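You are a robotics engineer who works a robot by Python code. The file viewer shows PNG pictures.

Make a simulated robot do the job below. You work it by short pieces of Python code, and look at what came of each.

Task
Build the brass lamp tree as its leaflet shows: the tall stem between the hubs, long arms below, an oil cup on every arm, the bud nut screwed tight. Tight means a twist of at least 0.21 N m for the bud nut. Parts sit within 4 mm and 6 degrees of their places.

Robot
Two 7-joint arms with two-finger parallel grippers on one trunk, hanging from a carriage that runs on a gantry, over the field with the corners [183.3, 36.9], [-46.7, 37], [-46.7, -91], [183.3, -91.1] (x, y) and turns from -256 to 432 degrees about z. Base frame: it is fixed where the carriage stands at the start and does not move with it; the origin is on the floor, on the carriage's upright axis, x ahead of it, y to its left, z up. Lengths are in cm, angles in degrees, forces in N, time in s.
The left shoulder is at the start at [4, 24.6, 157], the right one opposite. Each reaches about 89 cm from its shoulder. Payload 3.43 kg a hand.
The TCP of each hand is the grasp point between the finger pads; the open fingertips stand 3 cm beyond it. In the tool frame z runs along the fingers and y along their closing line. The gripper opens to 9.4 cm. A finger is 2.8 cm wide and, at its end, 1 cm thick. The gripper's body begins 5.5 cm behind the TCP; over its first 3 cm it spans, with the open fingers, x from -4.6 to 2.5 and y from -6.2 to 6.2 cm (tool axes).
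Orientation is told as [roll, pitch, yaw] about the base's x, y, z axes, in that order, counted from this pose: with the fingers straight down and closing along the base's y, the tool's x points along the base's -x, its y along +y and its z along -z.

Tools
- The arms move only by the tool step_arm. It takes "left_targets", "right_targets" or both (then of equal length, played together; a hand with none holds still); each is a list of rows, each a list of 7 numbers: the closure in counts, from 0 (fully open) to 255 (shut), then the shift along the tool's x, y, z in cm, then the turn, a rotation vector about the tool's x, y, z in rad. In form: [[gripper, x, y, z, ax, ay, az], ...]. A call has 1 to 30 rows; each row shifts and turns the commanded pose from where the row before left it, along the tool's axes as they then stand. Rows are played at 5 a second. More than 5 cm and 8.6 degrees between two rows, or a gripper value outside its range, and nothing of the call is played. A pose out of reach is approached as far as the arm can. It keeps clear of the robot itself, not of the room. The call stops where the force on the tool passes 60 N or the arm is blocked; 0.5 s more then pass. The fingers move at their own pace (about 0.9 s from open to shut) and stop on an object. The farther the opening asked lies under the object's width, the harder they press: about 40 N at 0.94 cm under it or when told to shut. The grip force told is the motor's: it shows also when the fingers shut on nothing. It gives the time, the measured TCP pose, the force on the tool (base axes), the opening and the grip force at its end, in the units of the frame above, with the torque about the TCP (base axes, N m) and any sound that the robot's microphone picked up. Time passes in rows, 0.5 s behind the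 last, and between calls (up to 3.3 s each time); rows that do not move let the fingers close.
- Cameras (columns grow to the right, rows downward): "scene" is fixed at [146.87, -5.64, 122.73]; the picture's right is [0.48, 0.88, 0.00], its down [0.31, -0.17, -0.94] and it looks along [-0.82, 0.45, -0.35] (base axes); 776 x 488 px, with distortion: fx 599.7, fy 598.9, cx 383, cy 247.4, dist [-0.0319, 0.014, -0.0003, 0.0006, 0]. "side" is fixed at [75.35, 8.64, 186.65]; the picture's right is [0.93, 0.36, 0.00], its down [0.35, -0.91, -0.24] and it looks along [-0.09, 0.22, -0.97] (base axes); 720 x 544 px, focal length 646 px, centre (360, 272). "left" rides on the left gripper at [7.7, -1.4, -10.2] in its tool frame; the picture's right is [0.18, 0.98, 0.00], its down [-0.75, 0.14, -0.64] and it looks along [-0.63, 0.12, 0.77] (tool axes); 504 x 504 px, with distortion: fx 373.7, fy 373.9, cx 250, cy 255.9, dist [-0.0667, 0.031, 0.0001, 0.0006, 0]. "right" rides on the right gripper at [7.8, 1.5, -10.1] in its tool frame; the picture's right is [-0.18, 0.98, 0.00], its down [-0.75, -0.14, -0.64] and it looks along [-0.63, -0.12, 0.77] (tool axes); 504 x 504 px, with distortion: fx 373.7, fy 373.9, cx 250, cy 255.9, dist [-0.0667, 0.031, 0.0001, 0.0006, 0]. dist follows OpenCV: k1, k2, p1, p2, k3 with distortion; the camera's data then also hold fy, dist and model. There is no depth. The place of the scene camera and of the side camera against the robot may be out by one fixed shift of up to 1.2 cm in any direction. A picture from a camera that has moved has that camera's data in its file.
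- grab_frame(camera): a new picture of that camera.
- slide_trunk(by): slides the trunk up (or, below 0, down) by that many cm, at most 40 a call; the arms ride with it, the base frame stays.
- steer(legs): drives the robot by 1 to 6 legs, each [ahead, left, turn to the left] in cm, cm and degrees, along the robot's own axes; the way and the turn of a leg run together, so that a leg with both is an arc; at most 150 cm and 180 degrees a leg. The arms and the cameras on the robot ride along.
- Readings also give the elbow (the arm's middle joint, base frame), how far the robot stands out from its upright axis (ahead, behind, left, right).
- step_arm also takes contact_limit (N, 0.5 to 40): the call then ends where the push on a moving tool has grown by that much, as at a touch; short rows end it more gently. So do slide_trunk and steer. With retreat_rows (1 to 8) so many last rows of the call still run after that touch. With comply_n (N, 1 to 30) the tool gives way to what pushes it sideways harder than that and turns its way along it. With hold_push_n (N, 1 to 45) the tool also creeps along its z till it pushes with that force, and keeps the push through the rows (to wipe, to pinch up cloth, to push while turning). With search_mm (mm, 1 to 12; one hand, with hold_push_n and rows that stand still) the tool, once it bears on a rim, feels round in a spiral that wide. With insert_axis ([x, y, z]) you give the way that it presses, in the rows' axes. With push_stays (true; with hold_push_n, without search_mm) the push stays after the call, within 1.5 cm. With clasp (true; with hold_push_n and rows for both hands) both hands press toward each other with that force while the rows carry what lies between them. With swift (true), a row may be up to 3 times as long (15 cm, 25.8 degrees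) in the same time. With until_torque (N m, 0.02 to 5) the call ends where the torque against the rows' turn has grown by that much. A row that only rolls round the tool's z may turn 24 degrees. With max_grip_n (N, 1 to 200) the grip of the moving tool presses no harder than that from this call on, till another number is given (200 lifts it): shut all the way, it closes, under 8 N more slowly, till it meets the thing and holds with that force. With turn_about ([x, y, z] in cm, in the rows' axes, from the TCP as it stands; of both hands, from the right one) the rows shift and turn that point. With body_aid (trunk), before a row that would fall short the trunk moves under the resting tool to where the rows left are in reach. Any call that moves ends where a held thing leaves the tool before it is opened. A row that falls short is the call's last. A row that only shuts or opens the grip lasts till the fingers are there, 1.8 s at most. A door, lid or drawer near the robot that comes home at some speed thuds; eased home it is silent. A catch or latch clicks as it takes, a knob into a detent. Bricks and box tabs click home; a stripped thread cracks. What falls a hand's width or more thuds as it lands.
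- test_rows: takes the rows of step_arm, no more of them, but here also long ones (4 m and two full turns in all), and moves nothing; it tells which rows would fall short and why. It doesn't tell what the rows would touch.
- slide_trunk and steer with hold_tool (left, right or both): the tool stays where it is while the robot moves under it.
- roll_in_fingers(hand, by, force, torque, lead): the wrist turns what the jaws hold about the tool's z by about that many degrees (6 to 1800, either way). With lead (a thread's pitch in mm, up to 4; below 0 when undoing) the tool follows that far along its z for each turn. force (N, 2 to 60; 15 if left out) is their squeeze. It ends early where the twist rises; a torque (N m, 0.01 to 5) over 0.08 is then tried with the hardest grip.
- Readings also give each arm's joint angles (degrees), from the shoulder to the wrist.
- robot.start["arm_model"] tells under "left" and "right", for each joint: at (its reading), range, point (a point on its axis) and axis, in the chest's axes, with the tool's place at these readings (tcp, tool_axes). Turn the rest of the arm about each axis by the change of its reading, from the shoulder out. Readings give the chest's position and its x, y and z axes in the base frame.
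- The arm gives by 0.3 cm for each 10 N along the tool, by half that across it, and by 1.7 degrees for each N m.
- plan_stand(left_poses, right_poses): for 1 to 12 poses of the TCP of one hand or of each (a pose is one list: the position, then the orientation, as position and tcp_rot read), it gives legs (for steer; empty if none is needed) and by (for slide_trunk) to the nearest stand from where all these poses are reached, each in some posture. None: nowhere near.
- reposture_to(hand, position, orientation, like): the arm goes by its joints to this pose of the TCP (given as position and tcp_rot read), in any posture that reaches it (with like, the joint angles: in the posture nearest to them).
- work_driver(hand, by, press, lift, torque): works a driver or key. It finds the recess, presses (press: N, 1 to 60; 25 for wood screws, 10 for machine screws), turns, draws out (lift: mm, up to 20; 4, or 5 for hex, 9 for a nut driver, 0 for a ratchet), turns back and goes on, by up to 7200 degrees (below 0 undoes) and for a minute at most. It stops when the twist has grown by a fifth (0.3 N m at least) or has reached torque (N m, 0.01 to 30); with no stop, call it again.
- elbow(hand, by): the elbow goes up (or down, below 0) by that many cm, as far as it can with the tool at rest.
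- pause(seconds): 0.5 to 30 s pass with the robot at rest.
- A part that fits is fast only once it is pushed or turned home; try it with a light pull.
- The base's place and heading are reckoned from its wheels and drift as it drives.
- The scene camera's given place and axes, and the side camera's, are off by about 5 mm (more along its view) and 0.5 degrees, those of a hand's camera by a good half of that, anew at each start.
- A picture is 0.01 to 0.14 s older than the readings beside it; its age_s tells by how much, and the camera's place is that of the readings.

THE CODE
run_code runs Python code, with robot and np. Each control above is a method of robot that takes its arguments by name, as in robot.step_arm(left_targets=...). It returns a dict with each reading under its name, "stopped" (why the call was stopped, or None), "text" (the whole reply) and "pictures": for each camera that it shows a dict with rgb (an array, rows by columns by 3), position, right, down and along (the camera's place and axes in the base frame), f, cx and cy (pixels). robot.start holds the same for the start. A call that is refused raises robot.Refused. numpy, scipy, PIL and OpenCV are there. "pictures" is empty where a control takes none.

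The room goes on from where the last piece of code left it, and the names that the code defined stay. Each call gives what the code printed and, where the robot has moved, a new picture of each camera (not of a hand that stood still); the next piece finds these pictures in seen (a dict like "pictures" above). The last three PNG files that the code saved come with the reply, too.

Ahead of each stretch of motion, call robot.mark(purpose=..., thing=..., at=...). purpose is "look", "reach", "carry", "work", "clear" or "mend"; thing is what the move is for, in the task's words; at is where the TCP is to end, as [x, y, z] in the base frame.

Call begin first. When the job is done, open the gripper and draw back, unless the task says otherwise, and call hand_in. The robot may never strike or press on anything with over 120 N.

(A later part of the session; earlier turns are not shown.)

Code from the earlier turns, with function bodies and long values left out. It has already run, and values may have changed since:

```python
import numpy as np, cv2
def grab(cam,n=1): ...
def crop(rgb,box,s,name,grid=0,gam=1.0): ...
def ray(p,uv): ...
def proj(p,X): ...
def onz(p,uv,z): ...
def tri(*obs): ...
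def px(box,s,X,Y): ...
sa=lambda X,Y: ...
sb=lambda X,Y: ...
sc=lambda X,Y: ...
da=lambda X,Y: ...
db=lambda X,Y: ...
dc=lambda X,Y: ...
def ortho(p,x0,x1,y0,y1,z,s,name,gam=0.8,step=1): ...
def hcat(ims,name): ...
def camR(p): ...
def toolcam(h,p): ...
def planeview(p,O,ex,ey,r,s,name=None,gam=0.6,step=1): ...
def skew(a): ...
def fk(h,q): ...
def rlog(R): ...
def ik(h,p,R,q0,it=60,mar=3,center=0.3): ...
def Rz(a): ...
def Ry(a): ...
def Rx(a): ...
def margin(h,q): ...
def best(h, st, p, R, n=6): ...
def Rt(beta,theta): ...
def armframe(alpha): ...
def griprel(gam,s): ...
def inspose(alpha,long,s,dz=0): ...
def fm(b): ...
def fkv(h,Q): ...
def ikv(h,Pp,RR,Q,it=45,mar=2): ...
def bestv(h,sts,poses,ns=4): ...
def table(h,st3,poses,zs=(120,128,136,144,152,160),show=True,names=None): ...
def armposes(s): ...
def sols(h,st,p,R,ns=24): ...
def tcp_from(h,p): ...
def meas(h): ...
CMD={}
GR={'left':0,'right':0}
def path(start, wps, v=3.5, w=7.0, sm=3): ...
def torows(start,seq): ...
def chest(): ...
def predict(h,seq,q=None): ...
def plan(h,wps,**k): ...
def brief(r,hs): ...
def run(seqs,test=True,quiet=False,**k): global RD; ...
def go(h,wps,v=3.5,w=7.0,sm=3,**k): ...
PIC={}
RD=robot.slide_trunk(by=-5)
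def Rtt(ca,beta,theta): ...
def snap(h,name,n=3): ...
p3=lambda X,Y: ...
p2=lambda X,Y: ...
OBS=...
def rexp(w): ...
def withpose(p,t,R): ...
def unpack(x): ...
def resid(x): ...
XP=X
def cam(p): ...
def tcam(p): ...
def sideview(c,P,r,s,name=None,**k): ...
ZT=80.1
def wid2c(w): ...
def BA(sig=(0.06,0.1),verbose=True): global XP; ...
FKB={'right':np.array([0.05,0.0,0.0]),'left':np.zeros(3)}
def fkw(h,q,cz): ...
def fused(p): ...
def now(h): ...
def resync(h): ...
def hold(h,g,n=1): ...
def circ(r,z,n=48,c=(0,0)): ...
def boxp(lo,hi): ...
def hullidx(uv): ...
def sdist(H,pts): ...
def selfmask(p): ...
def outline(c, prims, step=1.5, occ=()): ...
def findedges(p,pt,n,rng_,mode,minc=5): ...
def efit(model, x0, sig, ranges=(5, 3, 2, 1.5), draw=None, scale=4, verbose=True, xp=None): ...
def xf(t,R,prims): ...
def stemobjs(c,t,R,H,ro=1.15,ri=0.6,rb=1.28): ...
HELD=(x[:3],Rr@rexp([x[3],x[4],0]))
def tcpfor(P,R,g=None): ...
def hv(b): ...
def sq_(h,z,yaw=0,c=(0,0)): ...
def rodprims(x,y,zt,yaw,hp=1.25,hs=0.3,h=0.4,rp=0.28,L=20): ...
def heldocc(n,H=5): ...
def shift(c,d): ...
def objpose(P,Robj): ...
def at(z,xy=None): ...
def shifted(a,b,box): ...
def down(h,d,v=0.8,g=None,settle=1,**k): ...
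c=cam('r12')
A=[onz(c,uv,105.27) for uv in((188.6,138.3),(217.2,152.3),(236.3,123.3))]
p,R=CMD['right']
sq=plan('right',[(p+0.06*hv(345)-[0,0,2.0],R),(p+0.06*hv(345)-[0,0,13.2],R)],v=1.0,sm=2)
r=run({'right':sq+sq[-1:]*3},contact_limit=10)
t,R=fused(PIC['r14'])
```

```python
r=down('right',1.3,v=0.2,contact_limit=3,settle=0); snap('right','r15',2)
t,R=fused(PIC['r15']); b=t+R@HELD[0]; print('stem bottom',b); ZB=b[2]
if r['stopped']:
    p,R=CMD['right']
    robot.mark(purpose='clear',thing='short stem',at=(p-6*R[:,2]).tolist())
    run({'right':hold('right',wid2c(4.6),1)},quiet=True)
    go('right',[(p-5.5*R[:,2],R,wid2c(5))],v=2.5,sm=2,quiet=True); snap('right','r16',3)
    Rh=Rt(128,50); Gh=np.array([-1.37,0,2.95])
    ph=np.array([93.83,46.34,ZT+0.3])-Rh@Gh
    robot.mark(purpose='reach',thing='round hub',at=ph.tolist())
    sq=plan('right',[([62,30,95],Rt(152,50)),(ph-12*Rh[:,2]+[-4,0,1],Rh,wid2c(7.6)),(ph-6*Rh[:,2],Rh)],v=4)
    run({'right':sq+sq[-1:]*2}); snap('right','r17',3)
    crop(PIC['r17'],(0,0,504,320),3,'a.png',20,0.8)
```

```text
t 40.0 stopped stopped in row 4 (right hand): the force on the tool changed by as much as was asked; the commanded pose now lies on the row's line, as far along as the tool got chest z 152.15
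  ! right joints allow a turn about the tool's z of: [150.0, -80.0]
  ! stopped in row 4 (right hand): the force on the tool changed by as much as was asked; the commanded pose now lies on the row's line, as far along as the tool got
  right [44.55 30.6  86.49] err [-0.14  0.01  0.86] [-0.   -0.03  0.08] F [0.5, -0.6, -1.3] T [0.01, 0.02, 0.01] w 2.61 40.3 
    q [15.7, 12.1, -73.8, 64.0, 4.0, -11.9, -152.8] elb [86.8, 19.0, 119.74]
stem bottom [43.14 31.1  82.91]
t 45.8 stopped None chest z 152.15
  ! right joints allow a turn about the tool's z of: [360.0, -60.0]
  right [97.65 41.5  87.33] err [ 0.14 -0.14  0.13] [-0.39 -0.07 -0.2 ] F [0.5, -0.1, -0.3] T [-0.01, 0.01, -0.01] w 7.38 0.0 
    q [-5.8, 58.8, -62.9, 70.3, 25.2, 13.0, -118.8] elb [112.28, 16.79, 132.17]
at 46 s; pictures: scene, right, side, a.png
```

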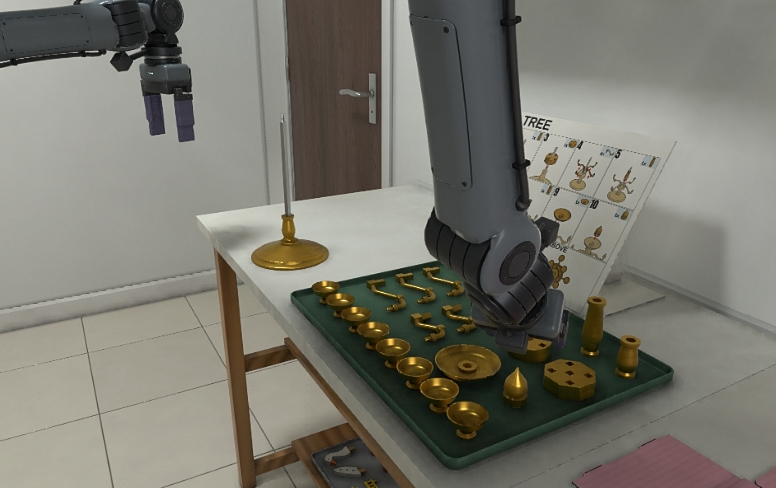

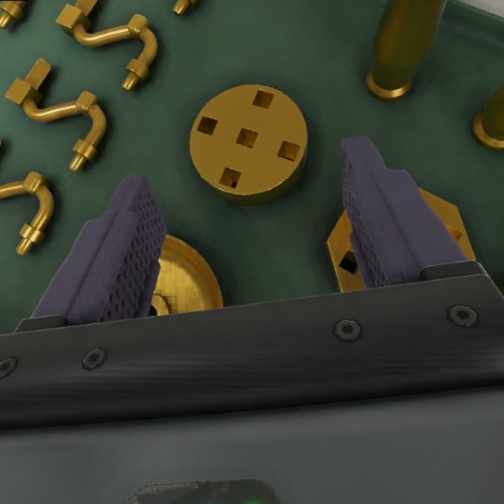

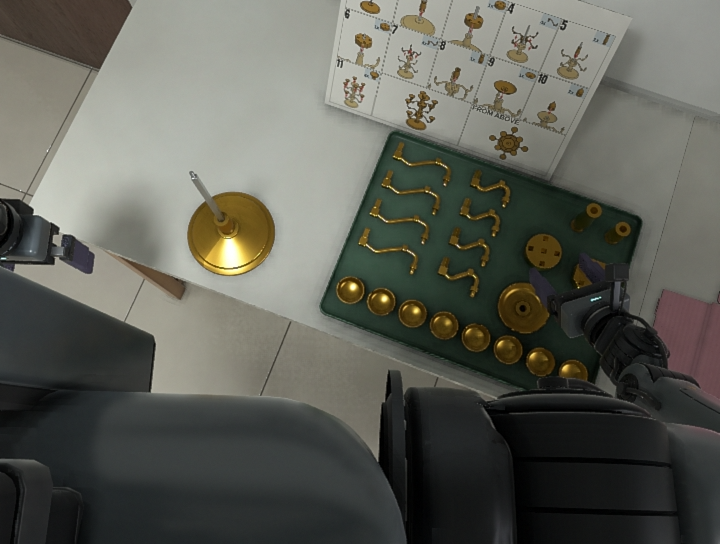

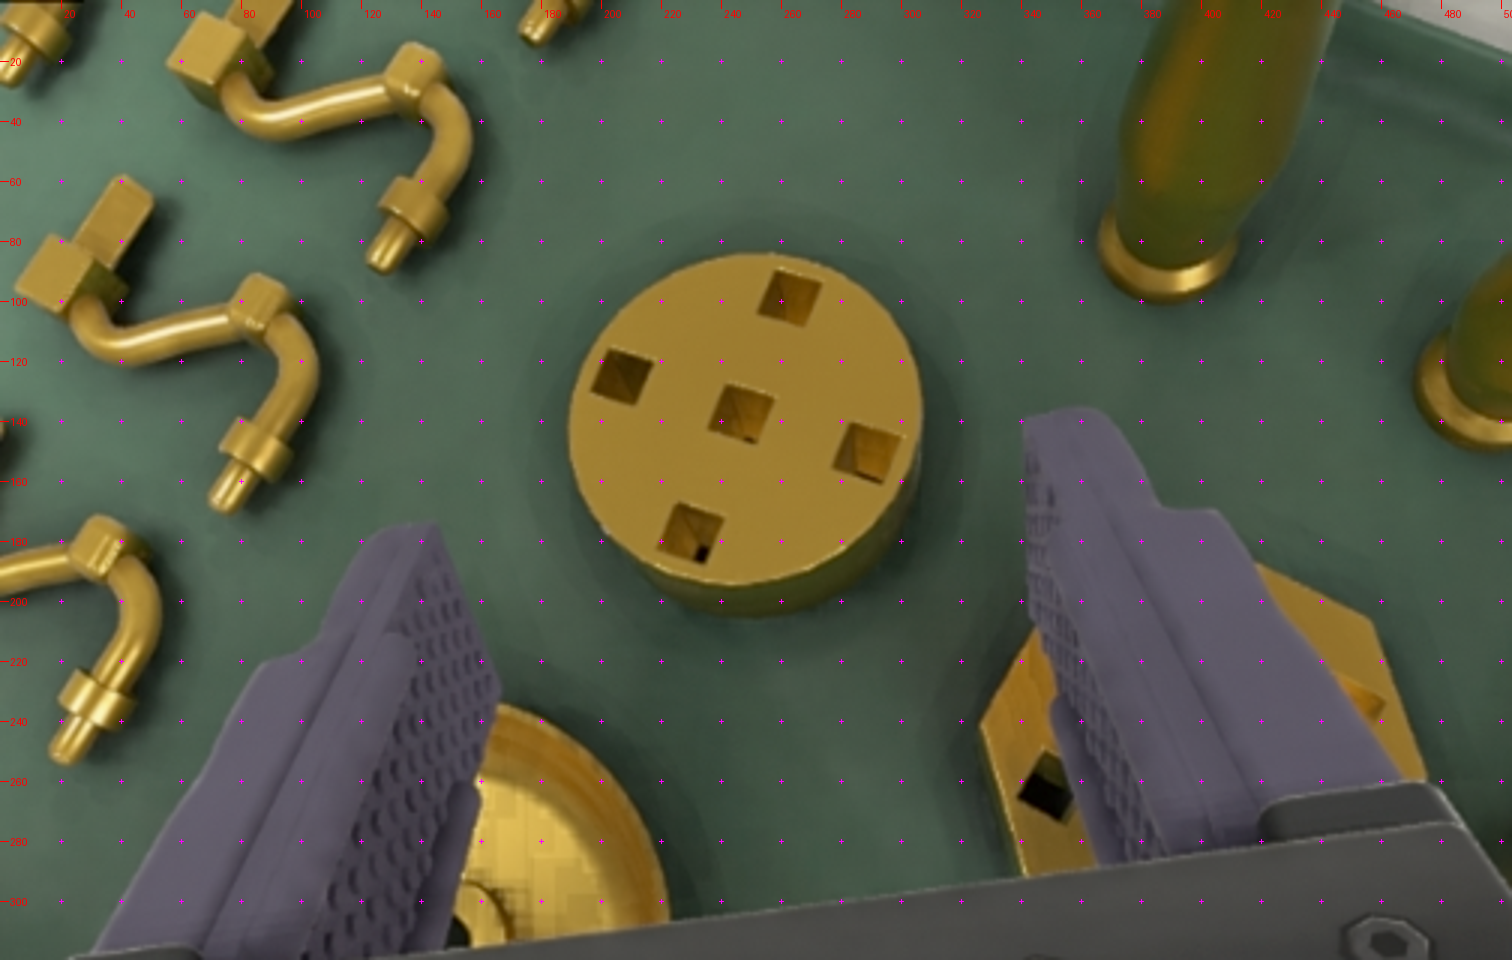

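```python
def hubobjs(c,t,R,kind='R',ro=3.0,rh=2.2,hh=0.435,hc=None,occ=(),holes=(0,1,2,3,4),rim=True):
    hc=hh if hc is None else hc; o=[]
    if rim:
        top=circ(ro,0,72) if kind=='R' else np.array([[ro/np.cos(np.pi/8)*np.cos(a),ro/np.cos(np.pi/8)*np.sin(a),0] for a in np.radians(22.5+45*np.arange(8))])
        o.append((c,xf(t,R,[top]),'any',occ))
    for k in holes:
        a=(k-1)*90+(0 if kind=='R' else 45)
        o.append((c,xf(t,R,[sq_(hh,0,0,rh*hv(a)[:2]) if k else sq_(hc,0)]),'any',occ))
    return o
c=cam('r17')
x=efit(lambda x:hubobjs(c,x[:3],Rz(x[3]),'R',x[4],2.2,x[5],x[6]),[93.83,46.34,82.12,9.3,3.0,0.435,0.435],[.3,.3,.3,3,.1,.05,.05],draw='a.png')
HR=x
snap('side','d17',3); snap('scene','s17',3)
hcat([crop(PIC['r16'],(150,0,380,260),3,None,20,0.8),crop(PIC['s17'],(245,200,335,275),8,None,10,0.8)],'b.png')
OBS['r17']={k:proj(c,x[:3]+v) for k,v in{'hubR':0,'hR+x':2.2*hv(x[3]),'hR+y':2.2*hv(x[3]+90),'hR-x':2.2*hv(x[3]+180),'hR-y':2.2*hv(x[3]+270)}.items()}
OBS['r17'].update({k:p3(*v) for k,v in{'S4pin':(533,38),'S3pin':(379,265),'S2pin':(222,504),'S1pin':(63,757),'L3pin':(8,80)}.items()})
OBS['r8']={'rodtop':(12,98.3)}; OBS['r9']={'rodtop':(239.2,112.3)}; OBS['r11']={'rodtop':(225.4,159.6)}; OBS['r12']={'rodtop':(191.6,89.5)}
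CAMS,TP=BA()
for k in('stemT','stem2','hubR','hubO','L1pin','S4pin','rodtop','rodbase'): print(k,XP[k])
```

```text
fit n 465 rms 0.16 x [93.826, 46.353, 82.167, 9.021, 2.94, 0.434, 0.441] sd [0.011, 0.01, 0.027, 0.091, 0.005, 0.003, 0.005]
cost 48.6 346 heR [-0.71 -0.05  0.07] [ 0.03  0.39 -0.13] sd [0.05 0.04 0.11] [0.11 0.14 0.12] heL [ 0. -0.  0.] [-0. -0. -0.] fing [1.36 2.9 ]
r4 rms 0.12 cmd [-0.03  0.04 -0.03] [-0.03  0.02  0.06] cam [-0.03  0.02  0.04] [0.06 0.09 0.  ] rd [-0.01  0.13  0.  ] fk [-0.05  0.04 -0.03] [-0.04  0.01  0.01]
r3 rms 0.33 cmd [ 0.03 -0.07 -0.04] [0.05 0.13 0.08] cam [0.03 0.03 0.1 ] [ 0.02  0.03 -0.02] rd [-0.    0.06 -0.07] fk [-0.12  0.04 -0.03] [ 0.05  0.05 -0.05]
r2 rms 0.20 cmd [ 0.02 -0.1  -0.03] [-0.04 -0.14 -0.18] cam [0.08 0.08 0.03] [0.06 0.03 0.02] rd [-0.02  0.06 -0.05] fk [-0.04  0.   -0.02] [-0.    0.02  0.08]
r5 rms 0.19 cmd [ 0.07 -0.21  0.01] [ 0.05  0.   -0.17] cam [ 0.14 -0.13  0.07] [-0.03 -0.1   0.05] rd [-0.05 -0.09 -0.03] fk [ 0.02 -0.   -0.03] [-0.04 -0.09 -0.02]
r17 rms 0.13 cmd [-0.1   0.07 -0.04] [0.35 0.03 0.15] cam [ 0.04 -0.07  0.09] [-0.04 -0.04 -0.05] rd [ 0.08  0.04 -0.04] fk [-0.12 -0.02  0.02] [-0.11 -0.09 -0.05]
r8 rms 0.05 cmd [-0.04  0.11  0.02] [ 0.1   0.11 -0.15] cam [-0.05  0.05  0.  ] [-0.04  0.01  0.01] rd [-0.04 -0.05  0.14] fk [-0.09  0.    0.04] [-0.02  0.03  0.01]
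r9 rms 0.01 cmd [0.07 0.06 0.14] [ 0.11 -0.07  0.08] cam [-0.02 -0.07 -0.  ] [-0.01  0.07 -0.  ] rd [-0.03  0.01 -0.08] fk [-0.09  0.02 -0.01] [-0.03 -0.01 -0.03]
r11 rms 0.02 cmd [ 0.04 -0.04 -0.02] [-0.    0.01  0.01] cam [ 0.02 -0.09 -0.01] [-0.04  0.06  0.07] rd [ 0.11 -0.07 -0.05] fk [-0.03  0.04 -0.  ] [ 0.03 -0.03 -0.05]
r12 rms 0.01 cmd [ 0.02 -0.03 -0.01] [-0.01  0.01 -0.  ] cam [ 0.1  -0.06 -0.06] [-0.07  0.05 -0.02] rd [ 0.02 -0.1   0.01] fk [-0.12  0.03  0.03] [ 0.06 -0.03  0.01]
stemT [98.28 53.42 88.11]
stem2 [104.28  53.42  85.11]
hubR [93.82 46.36 82.04]
hubO [102.73  44.89  82.09]
L1pin [74.38 35.21 80.65]
S4pin [85.26 51.96 80.75]
rodtop [ 43.1   31.14 106.77]
rodbase [42.95 31.3  82.53]
at 46 s; pictures: a.png, b.png
```

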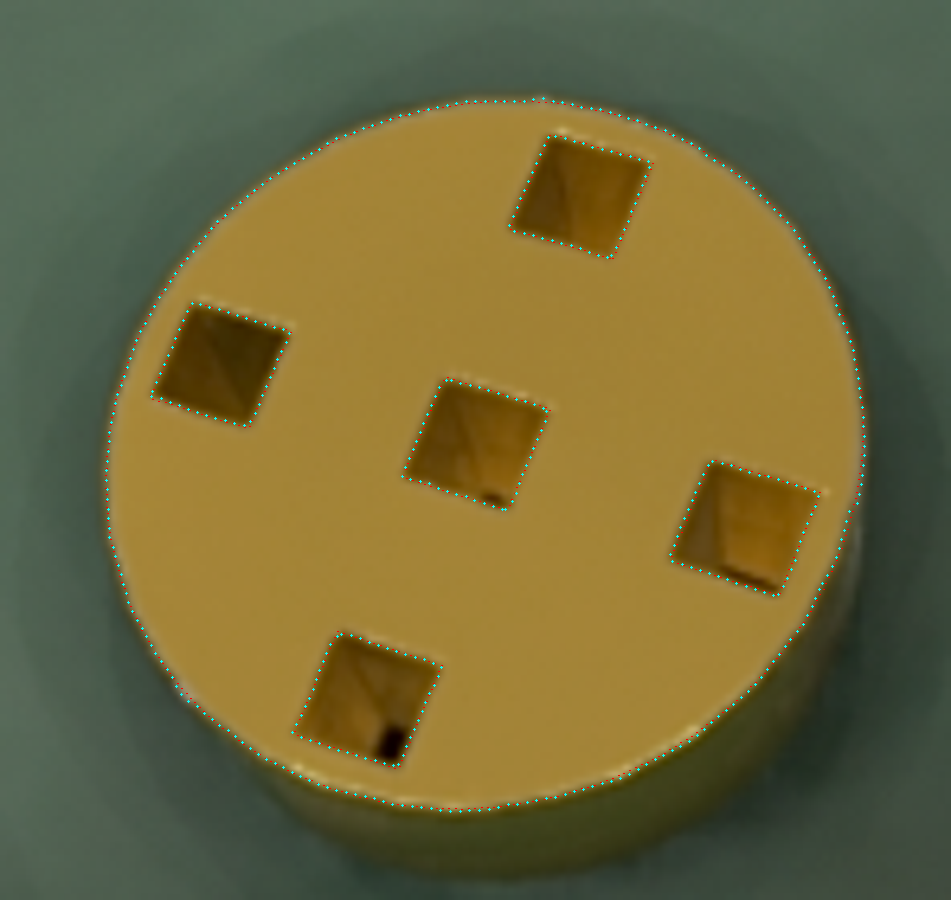

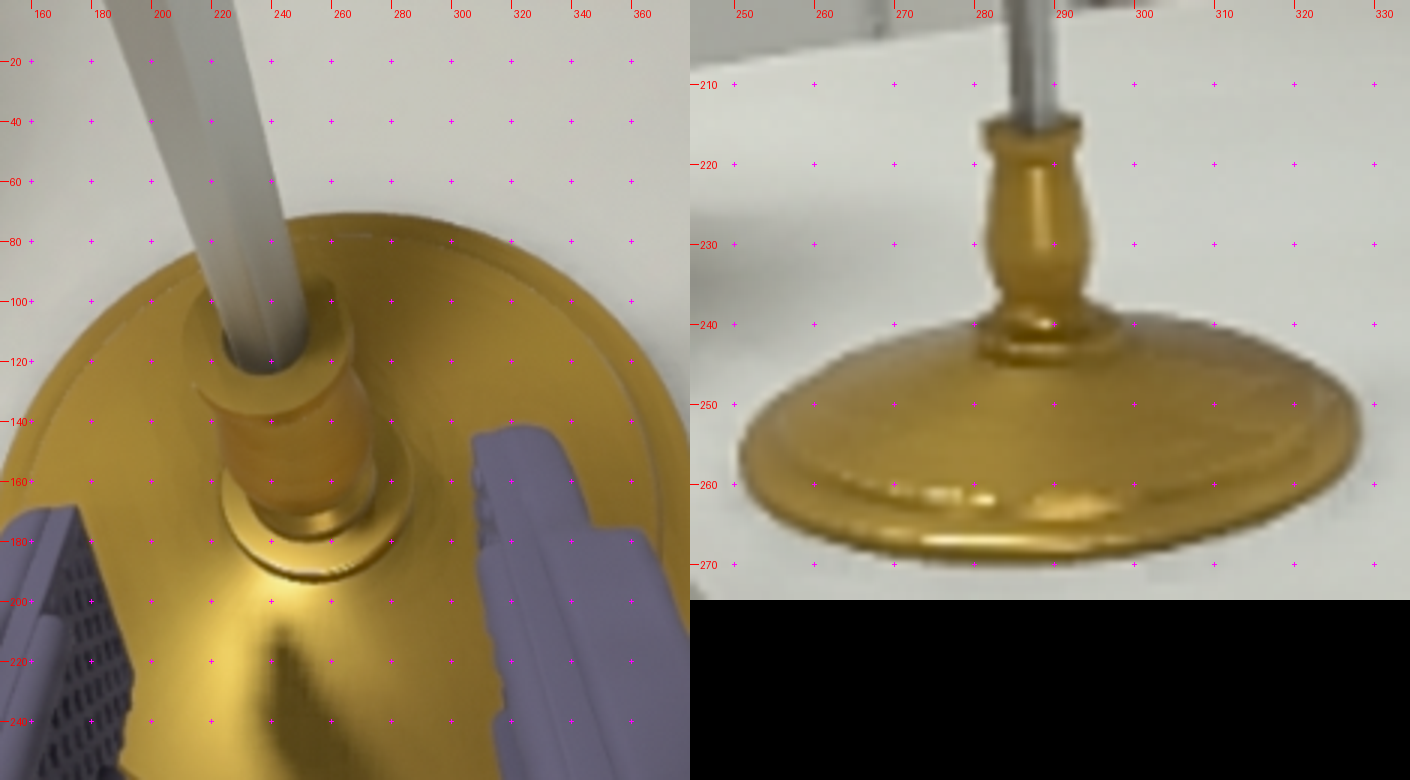

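```python
FKB['right']=np.array([0.075,-0.015,0.0])
def fused(p):
    if 'fix' in p: return p['fix']
    h=p['hand']; t1,R1=tcp_from(h,p); t0,R0_=p['cmd']; tf,Rf=fkw(h,p['q'],p['chest'][0][2])
    wc=0.08 if np.linalg.norm(t0-tf)<0.3 else 0
    t=(wc*t0+0.18*t1+0.18*p['rd']+0.56*tf)/(0.92+wc)
    return t,rexp((wc*rlog(R0_@Rf.T)+0.35*rlog(R1@Rf.T))/(0.92+wc))@Rf
def goS(h,wps,settle=2,v=3.5,w=7.0,sm=3,**k):
    sq=plan(h,wps,v=v,w=w,sm=sm); return run({h:sq+sq[-1:]*settle},**k)
def brief(r,hs):
    known=('time','left_','right_','trunk','robot x','stands','chest','right joints allow','left joints allow')
    print('t',r['time'],'chest z',r['chest position'][2],*['\n  ! '+l for l in r['text'].split('\n') if not l.startswith(known)])
    for h in hs:
        p,R=now(h); print(' ',h,p,'err',p-CMD[h][0],np.degrees(rlog(R@CMD[h][1].T)),'F',r.get(h+'_mean force',r[h+'_ft_force']),'T',r[h+'_ft_torque'],'w',r[h+'_grip_width'],r[h+'_finger_force'],'\n    q',r[h+'_joint angles'],'elb',r[h+'_elbow'])
ph=np.array([93.83,46.35,ZT+0.3])-Rh@Gh
r=goS('right',[(ph,Rh,wid2c(7.2))],v=1.2,sm=2,settle=0,contact_limit=6)
if not r['stopped']:
    r=run({'right':hold('right',255,1)}); snap('right','r18',4)
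    t,R=fused(PIC['r18']); c=tcam('r18'); t0=R.T@(np.array([93.83,46.35,82.1])-t); Rr=R.T@Rz(9.0)
    x=efit(lambda x:hubobjs(c,x[:3],Rr@rexp(x[3:6]),'R',2.94,2.2,0.436,0.44),[*t0,0,0,0],[.3,.3,.3,.03,.03,.05],draw='a.png',ranges=(7,4,2,1.5)); print(t0)
```

```text
t 48.7 chest z 152.15
  right [94.79 45.09 83.48] err [ 0.11 -0.17  0.13] [-0.36  0.09 -0.15] F [-0.4, 0.7, 0.3] T [0.03, -0.01, -0.01] w 6.91 0.0 
    q [1.7, 49.1, -63.5, 56.9, 20.2, 16.8, -120.3] elb [107.96, 18.11, 127.74]
t 49.9 chest z 152.15
  right [94.8  45.09 83.47] err [ 0.12 -0.17  0.13] [-0.37  0.05 -0.19] F [0.26, -0.04, 0.01] T [0.02, -0.05, -0.06] w 5.82 39.7 
    q [1.7, 49.1, -63.5, 56.9, 20.2, 16.7, -120.3] elb [107.96, 18.11, 127.74]
fit n 611 rms 0.21 x [-0.019, -0.029, 2.095, 0.007, -0.001, -0.002] sd [0.006, 0.002, 0.008, 0.003, 0.003, 0.001]
[-0.02  0.01  2.1 ]
at 50 s; pictures: scene, right, side, a.png
```

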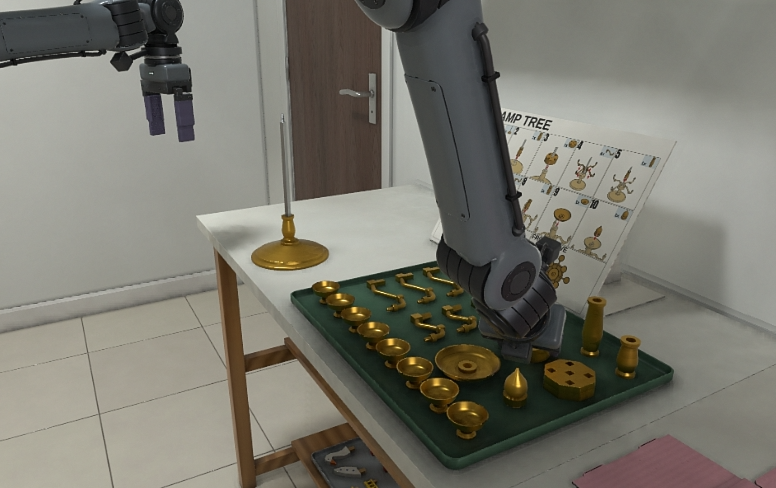

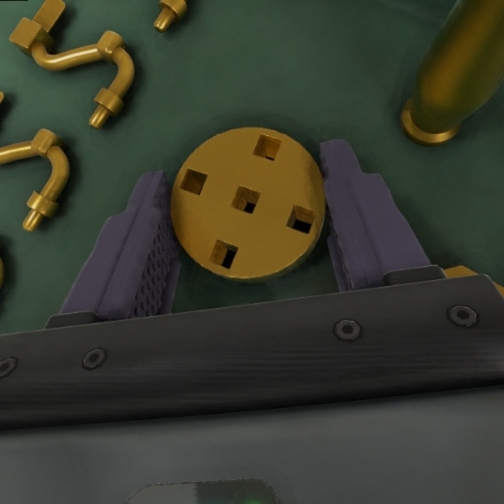

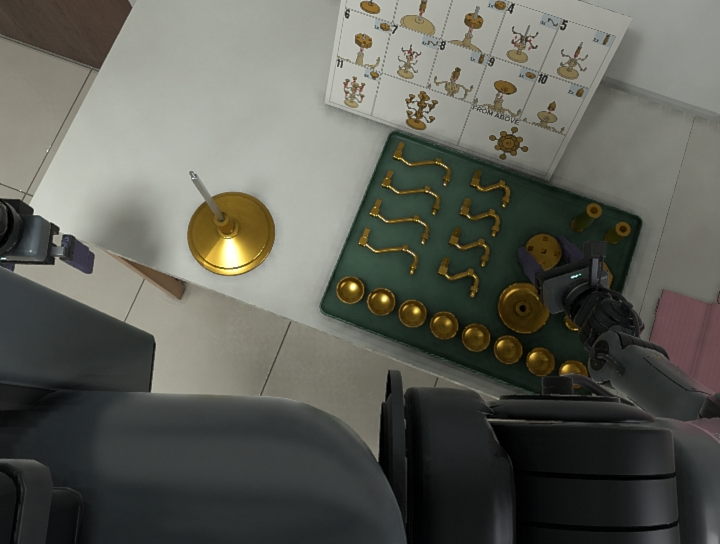

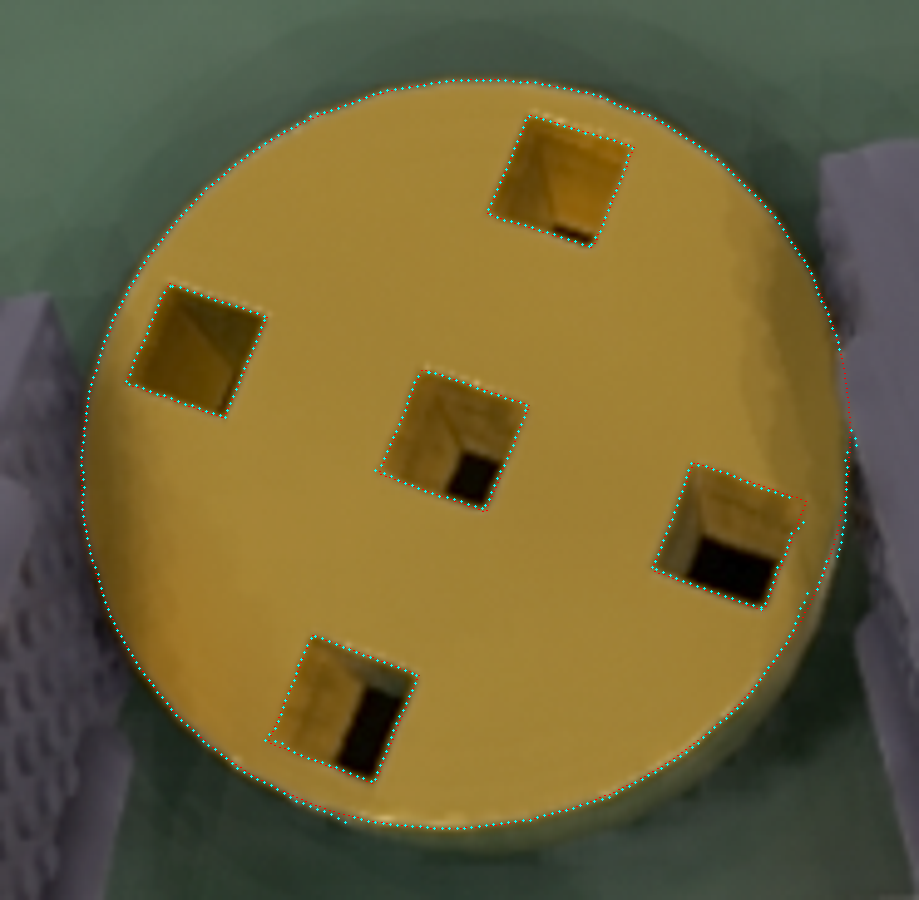

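```python
def blend(h,gp=0.7,gr=0.5):
    t,R=now(h); p0,R0_=CMD[h]; CMD[h]=(p0+gp*(t-p0),rexp(gr*rlog(R@R0_.T))@R0_)
def run(seqs,test=True,quiet=False,**k):
    global RD
    n=max(len(s) for s in seqs.values())
    seqs={h:list(s)+[s[-1]]*(n-len(s)) for h,s in seqs.items()}
    nch=int(np.ceil(n/30)); cuts=np.linspace(0,n,nch+1).round().astype(int)
    for a,b in zip(cuts[:-1],cuts[1:]):
        args={h+'_targets':torows(CMD[h],s[a:b]) for h,s in seqs.items()}
        if test:
            t=robot.test_rows(**args)['text']
            if not t.startswith('every row is in reach'): raise RuntimeError('TEST: '+t)
        r=robot.step_arm(**args,**k); RD=r; old={h:CMD[h] for h in seqs}
        for h,s in seqs.items(): CMD[h]=s[b-1][:2]; GR[h]=s[b-1][2]
        if r['stopped']: break
    special=r['stopped'] or any(x in k for x in('hold_push_n','comply_n'))
    if special:
        for h in seqs:
            t,R=fkw(h,r[h+'_joint angles'],r['chest position'][2]); CMD[h]=(t,R); CMD[h]=now(h)
    if not quiet or r['stopped']: brief(r,seqs)
    if not special:
        for h in seqs: blend(h)
    return r
blend('right',1,1)
HELD=(x[:3],Rr@rexp(x[3:6]*[0.5,0.5,1]))
ROD=np.array([43.12,31.14,106.8]); YAW=32.5
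p0,R_0=CMD['right']; pH,RH=objpose(at(107.5+2),Rz(YAW))
robot.mark(purpose='carry',thing='round hub',at=objpose(at(89.8),Rz(YAW))[0].tolist())
goS('right',[(p0+[0,-0.3,5],R_0,255,1.8),(p0+[-7,-4,17],R_0),(pH-14*hv(160)+[0,0,0.5],RH),(pH-5.5*hv(152),RH,255,2.5)]); snap('right','r19',4)
c=tcam('r19')
x=efit(lambda x:hubobjs(c,x[:3],HELD[1]@rexp(x[3:6]),'R',2.94,2.2,0.436,0.44),[*HELD[0],0,0,0],[.3,.3,.3,.03,.03,.05],draw='a.png',ranges=(7,4,2,1.5))
c9=cam('r19')
xr=efit(lambda x:[(c9,rodprims(x[0],x[1],106.8,YAW,1.277,0.275,0.402,0.293,L=3),'dark',heldocc('r19',0.01)[:0])],ROD[:2],[.2,.2],draw='b.png')
```

```text
t 55.0 chest z 152.15
  right [ 49.45  27.8  110.7 ] err [ 0.07 -0.03 -0.17] [-0.05 -0.   -0.05] F [-0.15, 0.11, -4.12] T [-0.09, -0.04, -0.02] w 5.82 40.0 
    q [9.0, 30.7, -67.5, 121.3, 9.9, -52.3, -154.9] elb [98.21, 19.21, 122.11]
fit n 576 rms 0.31 x [-0.053, -0.055, 2.169, 0.009, -0.006, -0.004] sd [0.007, 0.002, 0.01, 0.003, 0.003, 0.001]
fit n 49 rms 0.14 x [43.155, 31.187] sd [0.01, 0.006]
at 55 s; pictures: scene, right, side, a.png, b.png
```

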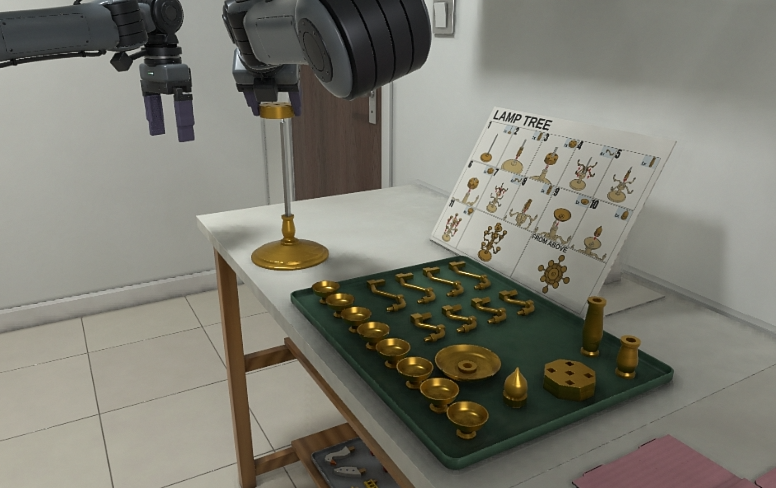

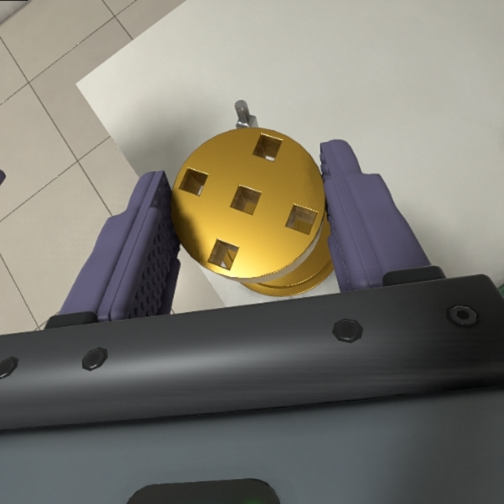

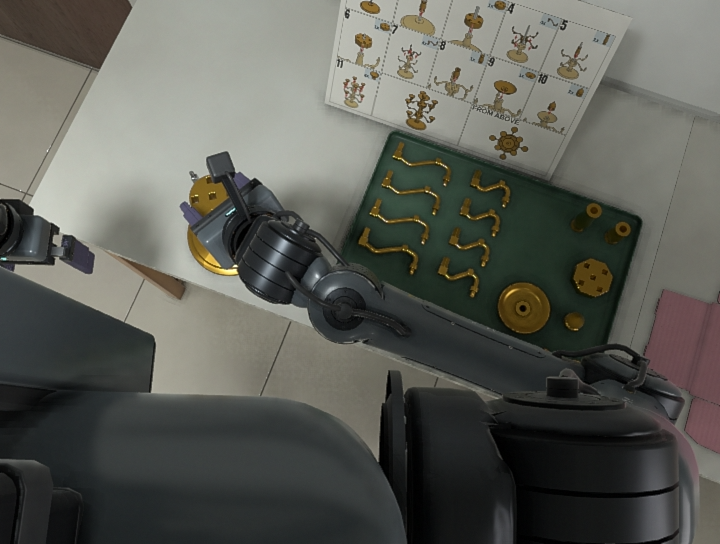

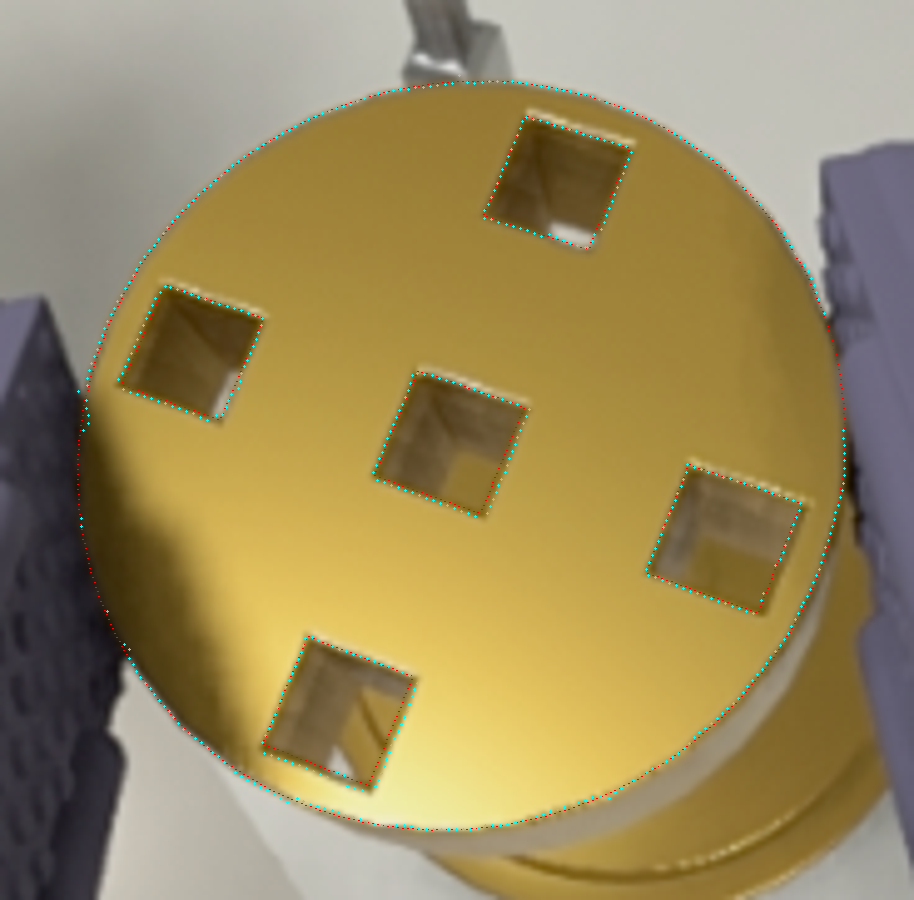

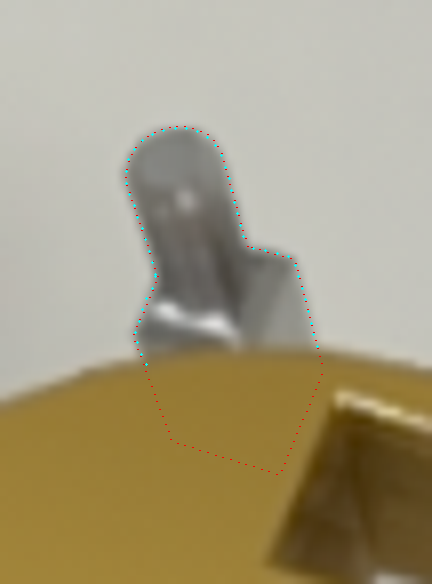

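```python
HELD=(0.5*(x[:3]+HELD[0]),HELD[1]); xy=np.array([43.14,31.16])
goS('right',[objpose(at(109.2,xy),Rz(YAW))],v=2.0)
r=goS('right',[objpose(at(109.0,xy),Rz(YAW))+(255,0.2),objpose(at(105.0,xy),Rz(YAW))],v=0.4,sm=1,contact_limit=4,settle=3); snap('right','r20',4)
crop(PIC['r20'],(160,110,340,290),5,'a.png',10,0.8)
```

```text
t 56.5 chest z 152.15
  right [ 44.5   30.46 110.59] err [-0.06  0.02 -0.02] [-0.06  0.07  0.  ] F [-0.36, -0.12, -3.72] T [-0.03, -0.04, 0.01] w 5.82 39.6 
    q [13.5, 22.8, -64.8, 113.1, 2.6, -53.1, -150.8] elb [93.02, 20.35, 120.85]
t 58.4 chest z 152.15 
  ! stopped in row 7 (right hand): the force on the tool changed by as much as was asked; the commanded pose now lies on the row's line, as far along as the tool got
  right [ 44.64  30.41 108.86] err [-0. -0. -0.] [-0.  0. -0.] F [0.1, -0.1, -3.3] T [-0.02, -0.03, 0.01] w 5.82 40.4 
    q [13.4, 23.1, -66.2, 110.8, 4.4, -50.5, -151.4] elb [93.36, 20.19, 120.87]
at 58 s; pictures: scene, right, side, a.png
```

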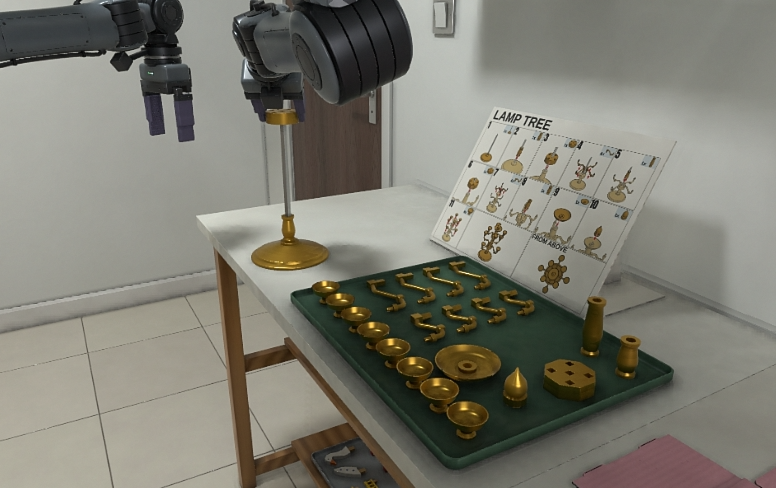

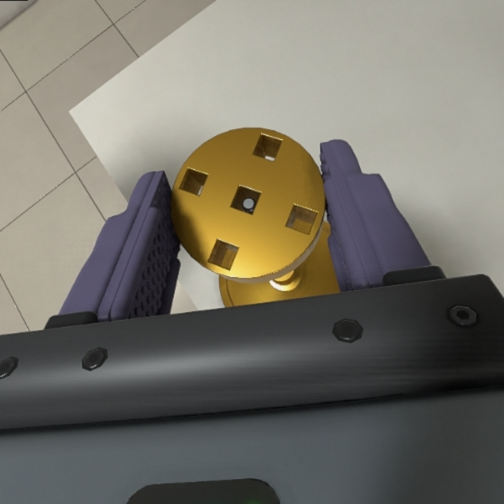

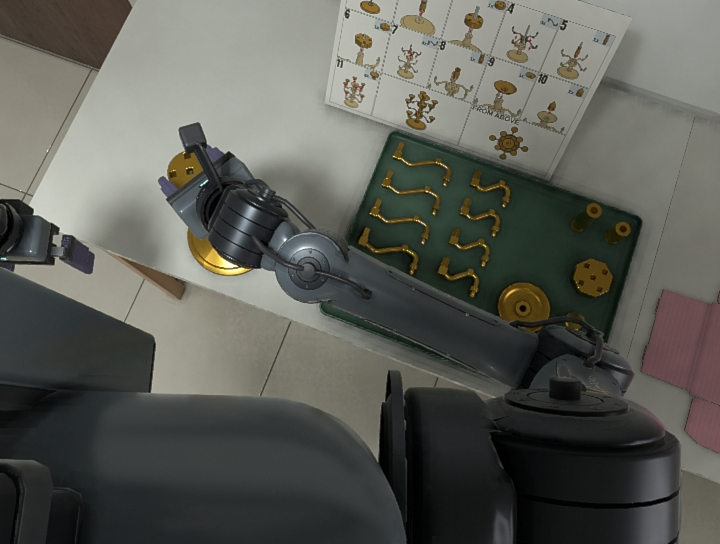

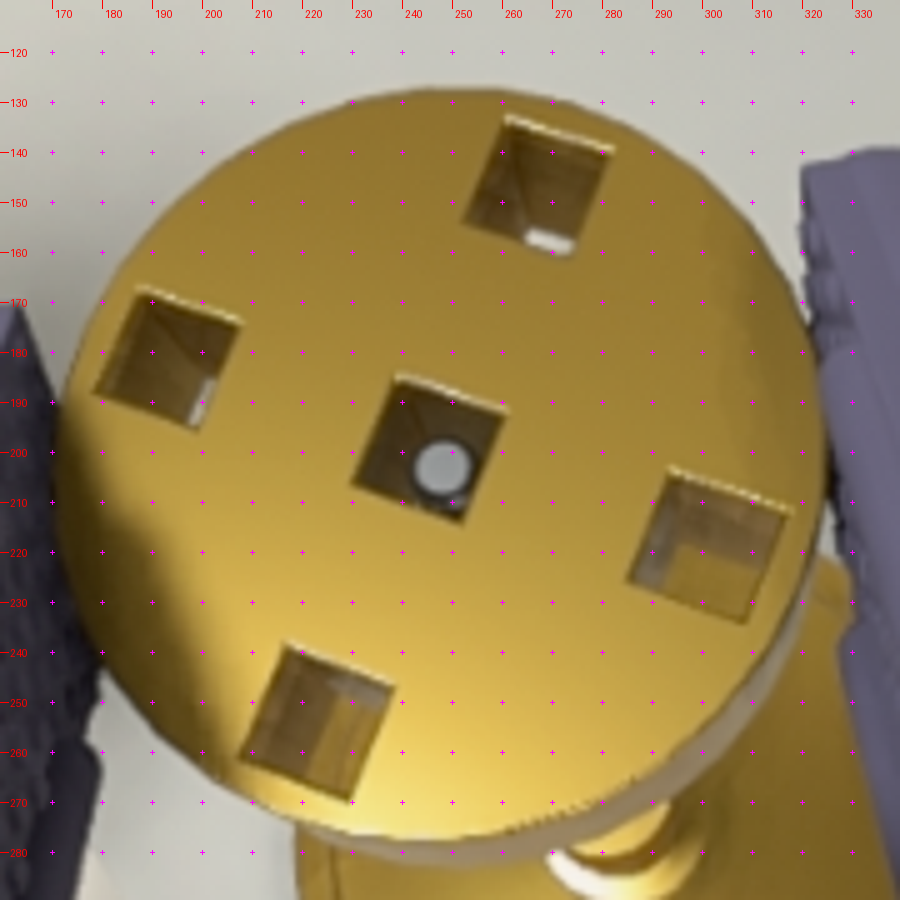

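```python
def refit_hub(n,kind='R',ro=2.94,draw=None):
    c=tcam(n)
    x=efit(lambda x:hubobjs(c,x[:3],HELD[1]@rexp(x[3:6]),kind,ro,2.2,0.436,0.44),[*HELD[0],0,0,0],[.3,.3,.3,.03,.03,.05],ranges=(4,2,1.5),draw=draw)
    t,R=fused(PIC[n]); return t+R@x[:3],R@HELD[1]@rexp(x[3:6])
hp,hR=refit_hub('r20'); print(hp,np.degrees(rlog(hR@Rz(-YAW))))
print(onz(cam('r20'),(248.1,203.1),106.8))
```

```text
fit n 573 rms 0.29 x [-0.051, -0.052, 2.159, 0.009, -0.006, -0.004] sd [0.007, 0.002, 0.01, 0.003, 0.003, 0.001]
[ 43.2   31.13 107.43] [ 0.62  0.05 -0.19]
[ 43.17  31.18 106.8 ]
at 58 s; pictures: none, as the robot has not moved
```

```python
p,R=CMD['right']; d=np.array([-0.04,0.06,0])
r=goS('right',[(p+d,R,255,0.04),(p+d-[0,0,0.6],R,255,0.15),(p+d-[0,0,3.0],R,255,0.4)],sm=1,contact_limit=7,settle=3); snap('right','r21',4)
hp,hR=refit_hub('r21'); print(hp,np.degrees(rlog(hR@Rz(-YAW))))
crop(PIC['r21'],(160,110,340,290),5,'a.png',10,0.8)
```

```text
t 59.7 chest z 152.14 
  ! stopped in row 4 (right hand): the force on the tool changed by as much as was asked; the commanded pose now lies on the row's line, as far along as the tool got
  right [ 44.61  30.43 108.86] err [ 0. -0.  0.] [-0.  0.  0.] F [1.0, 0.3, -3.5] T [-0.05, -0.06, -0.03] w 5.82 39.6 
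    q [13.5, 23.0, -66.3, 110.7, 4.4, -50.6, -151.4] elb [93.51, 20.13, 121.03]
fit n 575 rms 0.29 x [-0.052, -0.052, 2.159, 0.01, -0.007, -0.004] sd [0.007, 0.002, 0.01, 0.003, 0.003, 0.001]
[ 43.16  31.14 107.43] [ 0.71 -0.04 -0.15]
at 60 s; pictures: scene, side, a.png
```

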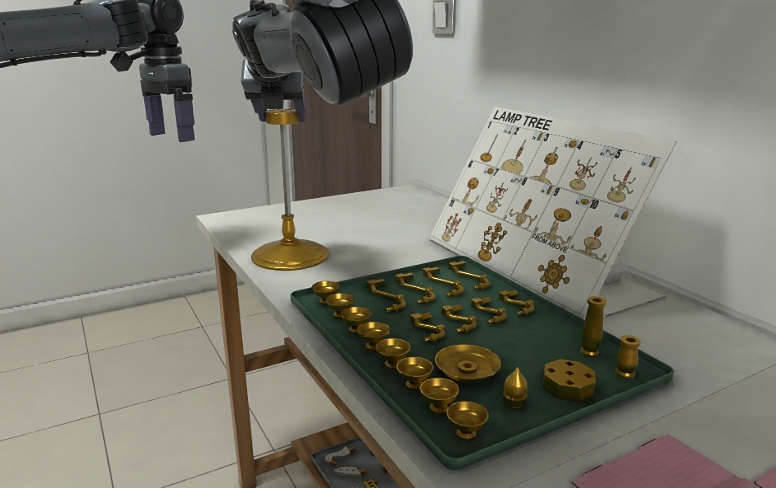

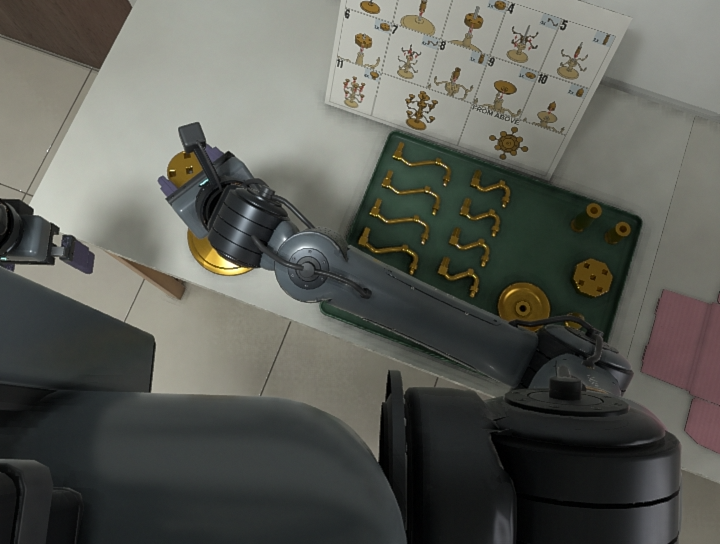

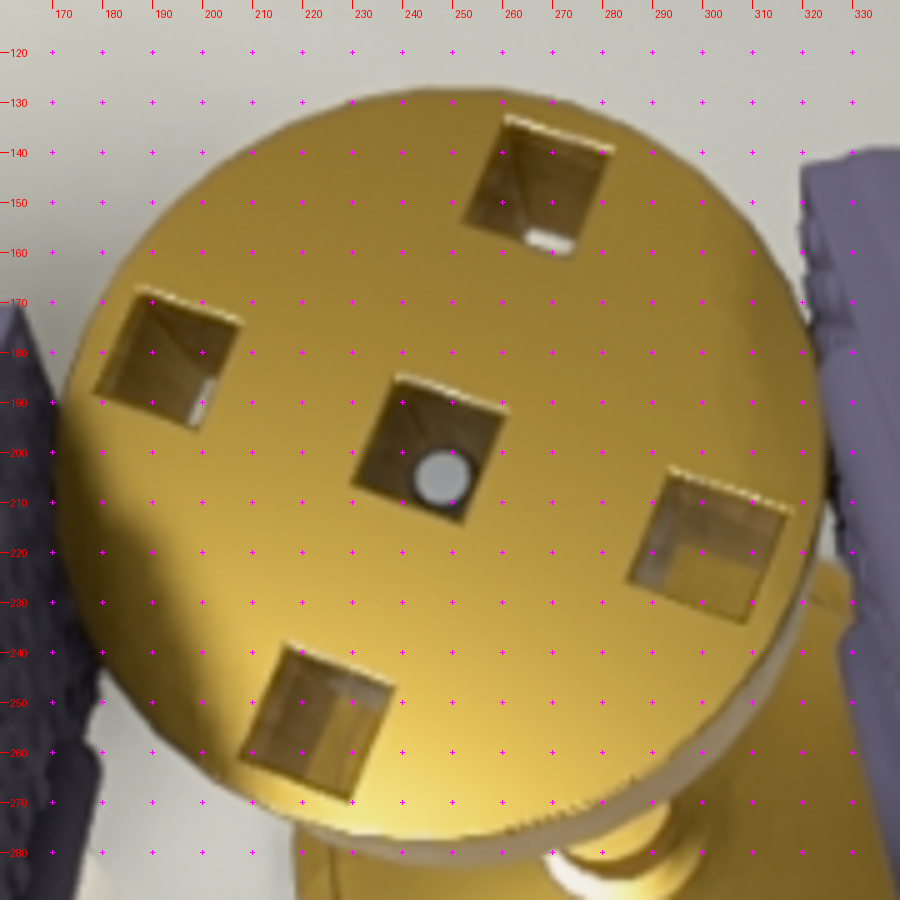

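```python
def search(h,mm=2,push=8,n=3):
    ax=CMD[h][1].T@np.array([0,0,-1.])
    r=run({h:hold(h,GR[h],n)},hold_push_n=push,search_mm=mm,insert_axis=[float(a) for a in ax]); return r
r=search('right',2.5,8); snap('right','r22',4)
hp,hR=refit_hub('r22'); print(hp,np.degrees(rlog(hR@Rz(-YAW))))
```

```text
t 67.6 chest z 152.15 
  ! the right tool went since the first touch: [0.05, -0.04, -8.01]
  right [ 44.6   30.4  100.84] err [-0. -0. -0.] [-0.  0.  0.] F [0.43, 0.09, -3.41] T [-0.05, -0.05, 0.01] w 5.82 40.4 
    q [13.1, 21.2, -70.6, 97.6, 9.3, -39.1, -152.6] elb [92.48, 19.44, 120.51]
fit n 531 rms 0.30 x [-0.064, -0.052, 2.178, 0.014, -0.003, -0.003] sd [0.007, 0.002, 0.01, 0.003, 0.004, 0.001]
[43.16 31.12 99.38] [ 0.91 -0.03 -0.13]
at 68 s; pictures: scene, right, side
```

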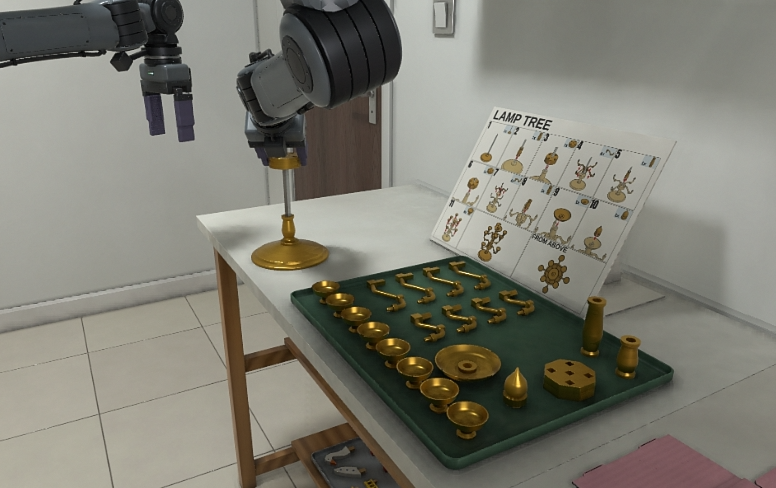

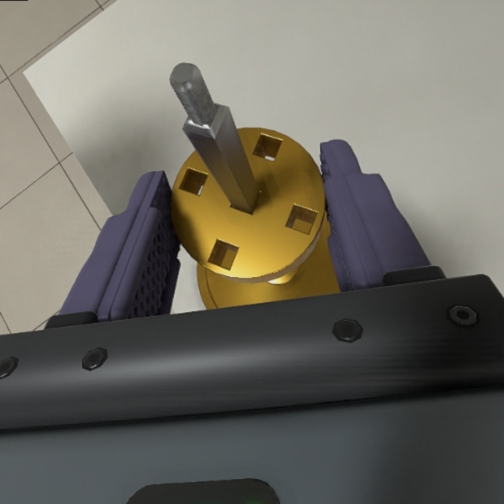

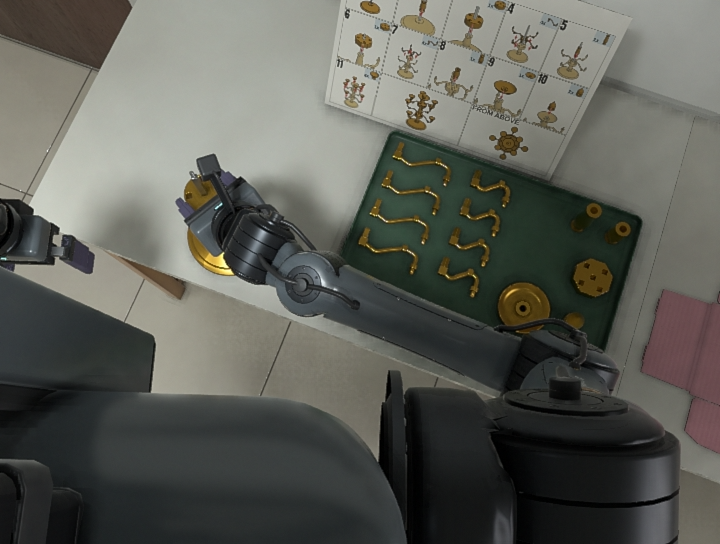

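```python
p,R=CMD['right']
r=goS('right',[(p-[0,0,9.0],R,255,0.8),(p-[0,0,10.3],R,255,0.2)],sm=2,contact_limit=7,settle=0); snap('right','r23',4)
hp,hR=refit_hub('r23'); print(hp,np.degrees(rlog(hR@Rz(-YAW))))
```

```text
t 72.8 chest z 152.14 
  ! stopped in row 18 (right hand): the force on the tool changed by as much as was asked; the commanded pose now lies on the row's line, as far along as the tool got
  right [44.65 30.39 91.28] err [-0. -0. -0.] [-0.  0.  0.] F [0.4, 0.3, -3.2] T [0.01, -0.03, 0.0] w 5.82 39.8 
    q [13.1, 15.5, -73.8, 77.5, 12.0, -24.3, -151.3] elb [89.33, 18.61, 119.92]
fit n 543 rms 0.31 x [-0.064, -0.048, 2.174, 0.013, -0.003, -0.003] sd [0.007, 0.003, 0.01, 0.003, 0.004, 0.001]
[43.21 31.12 89.82] [ 0.9   0.09 -0.19]
at 73 s; pictures: scene, right, side
```

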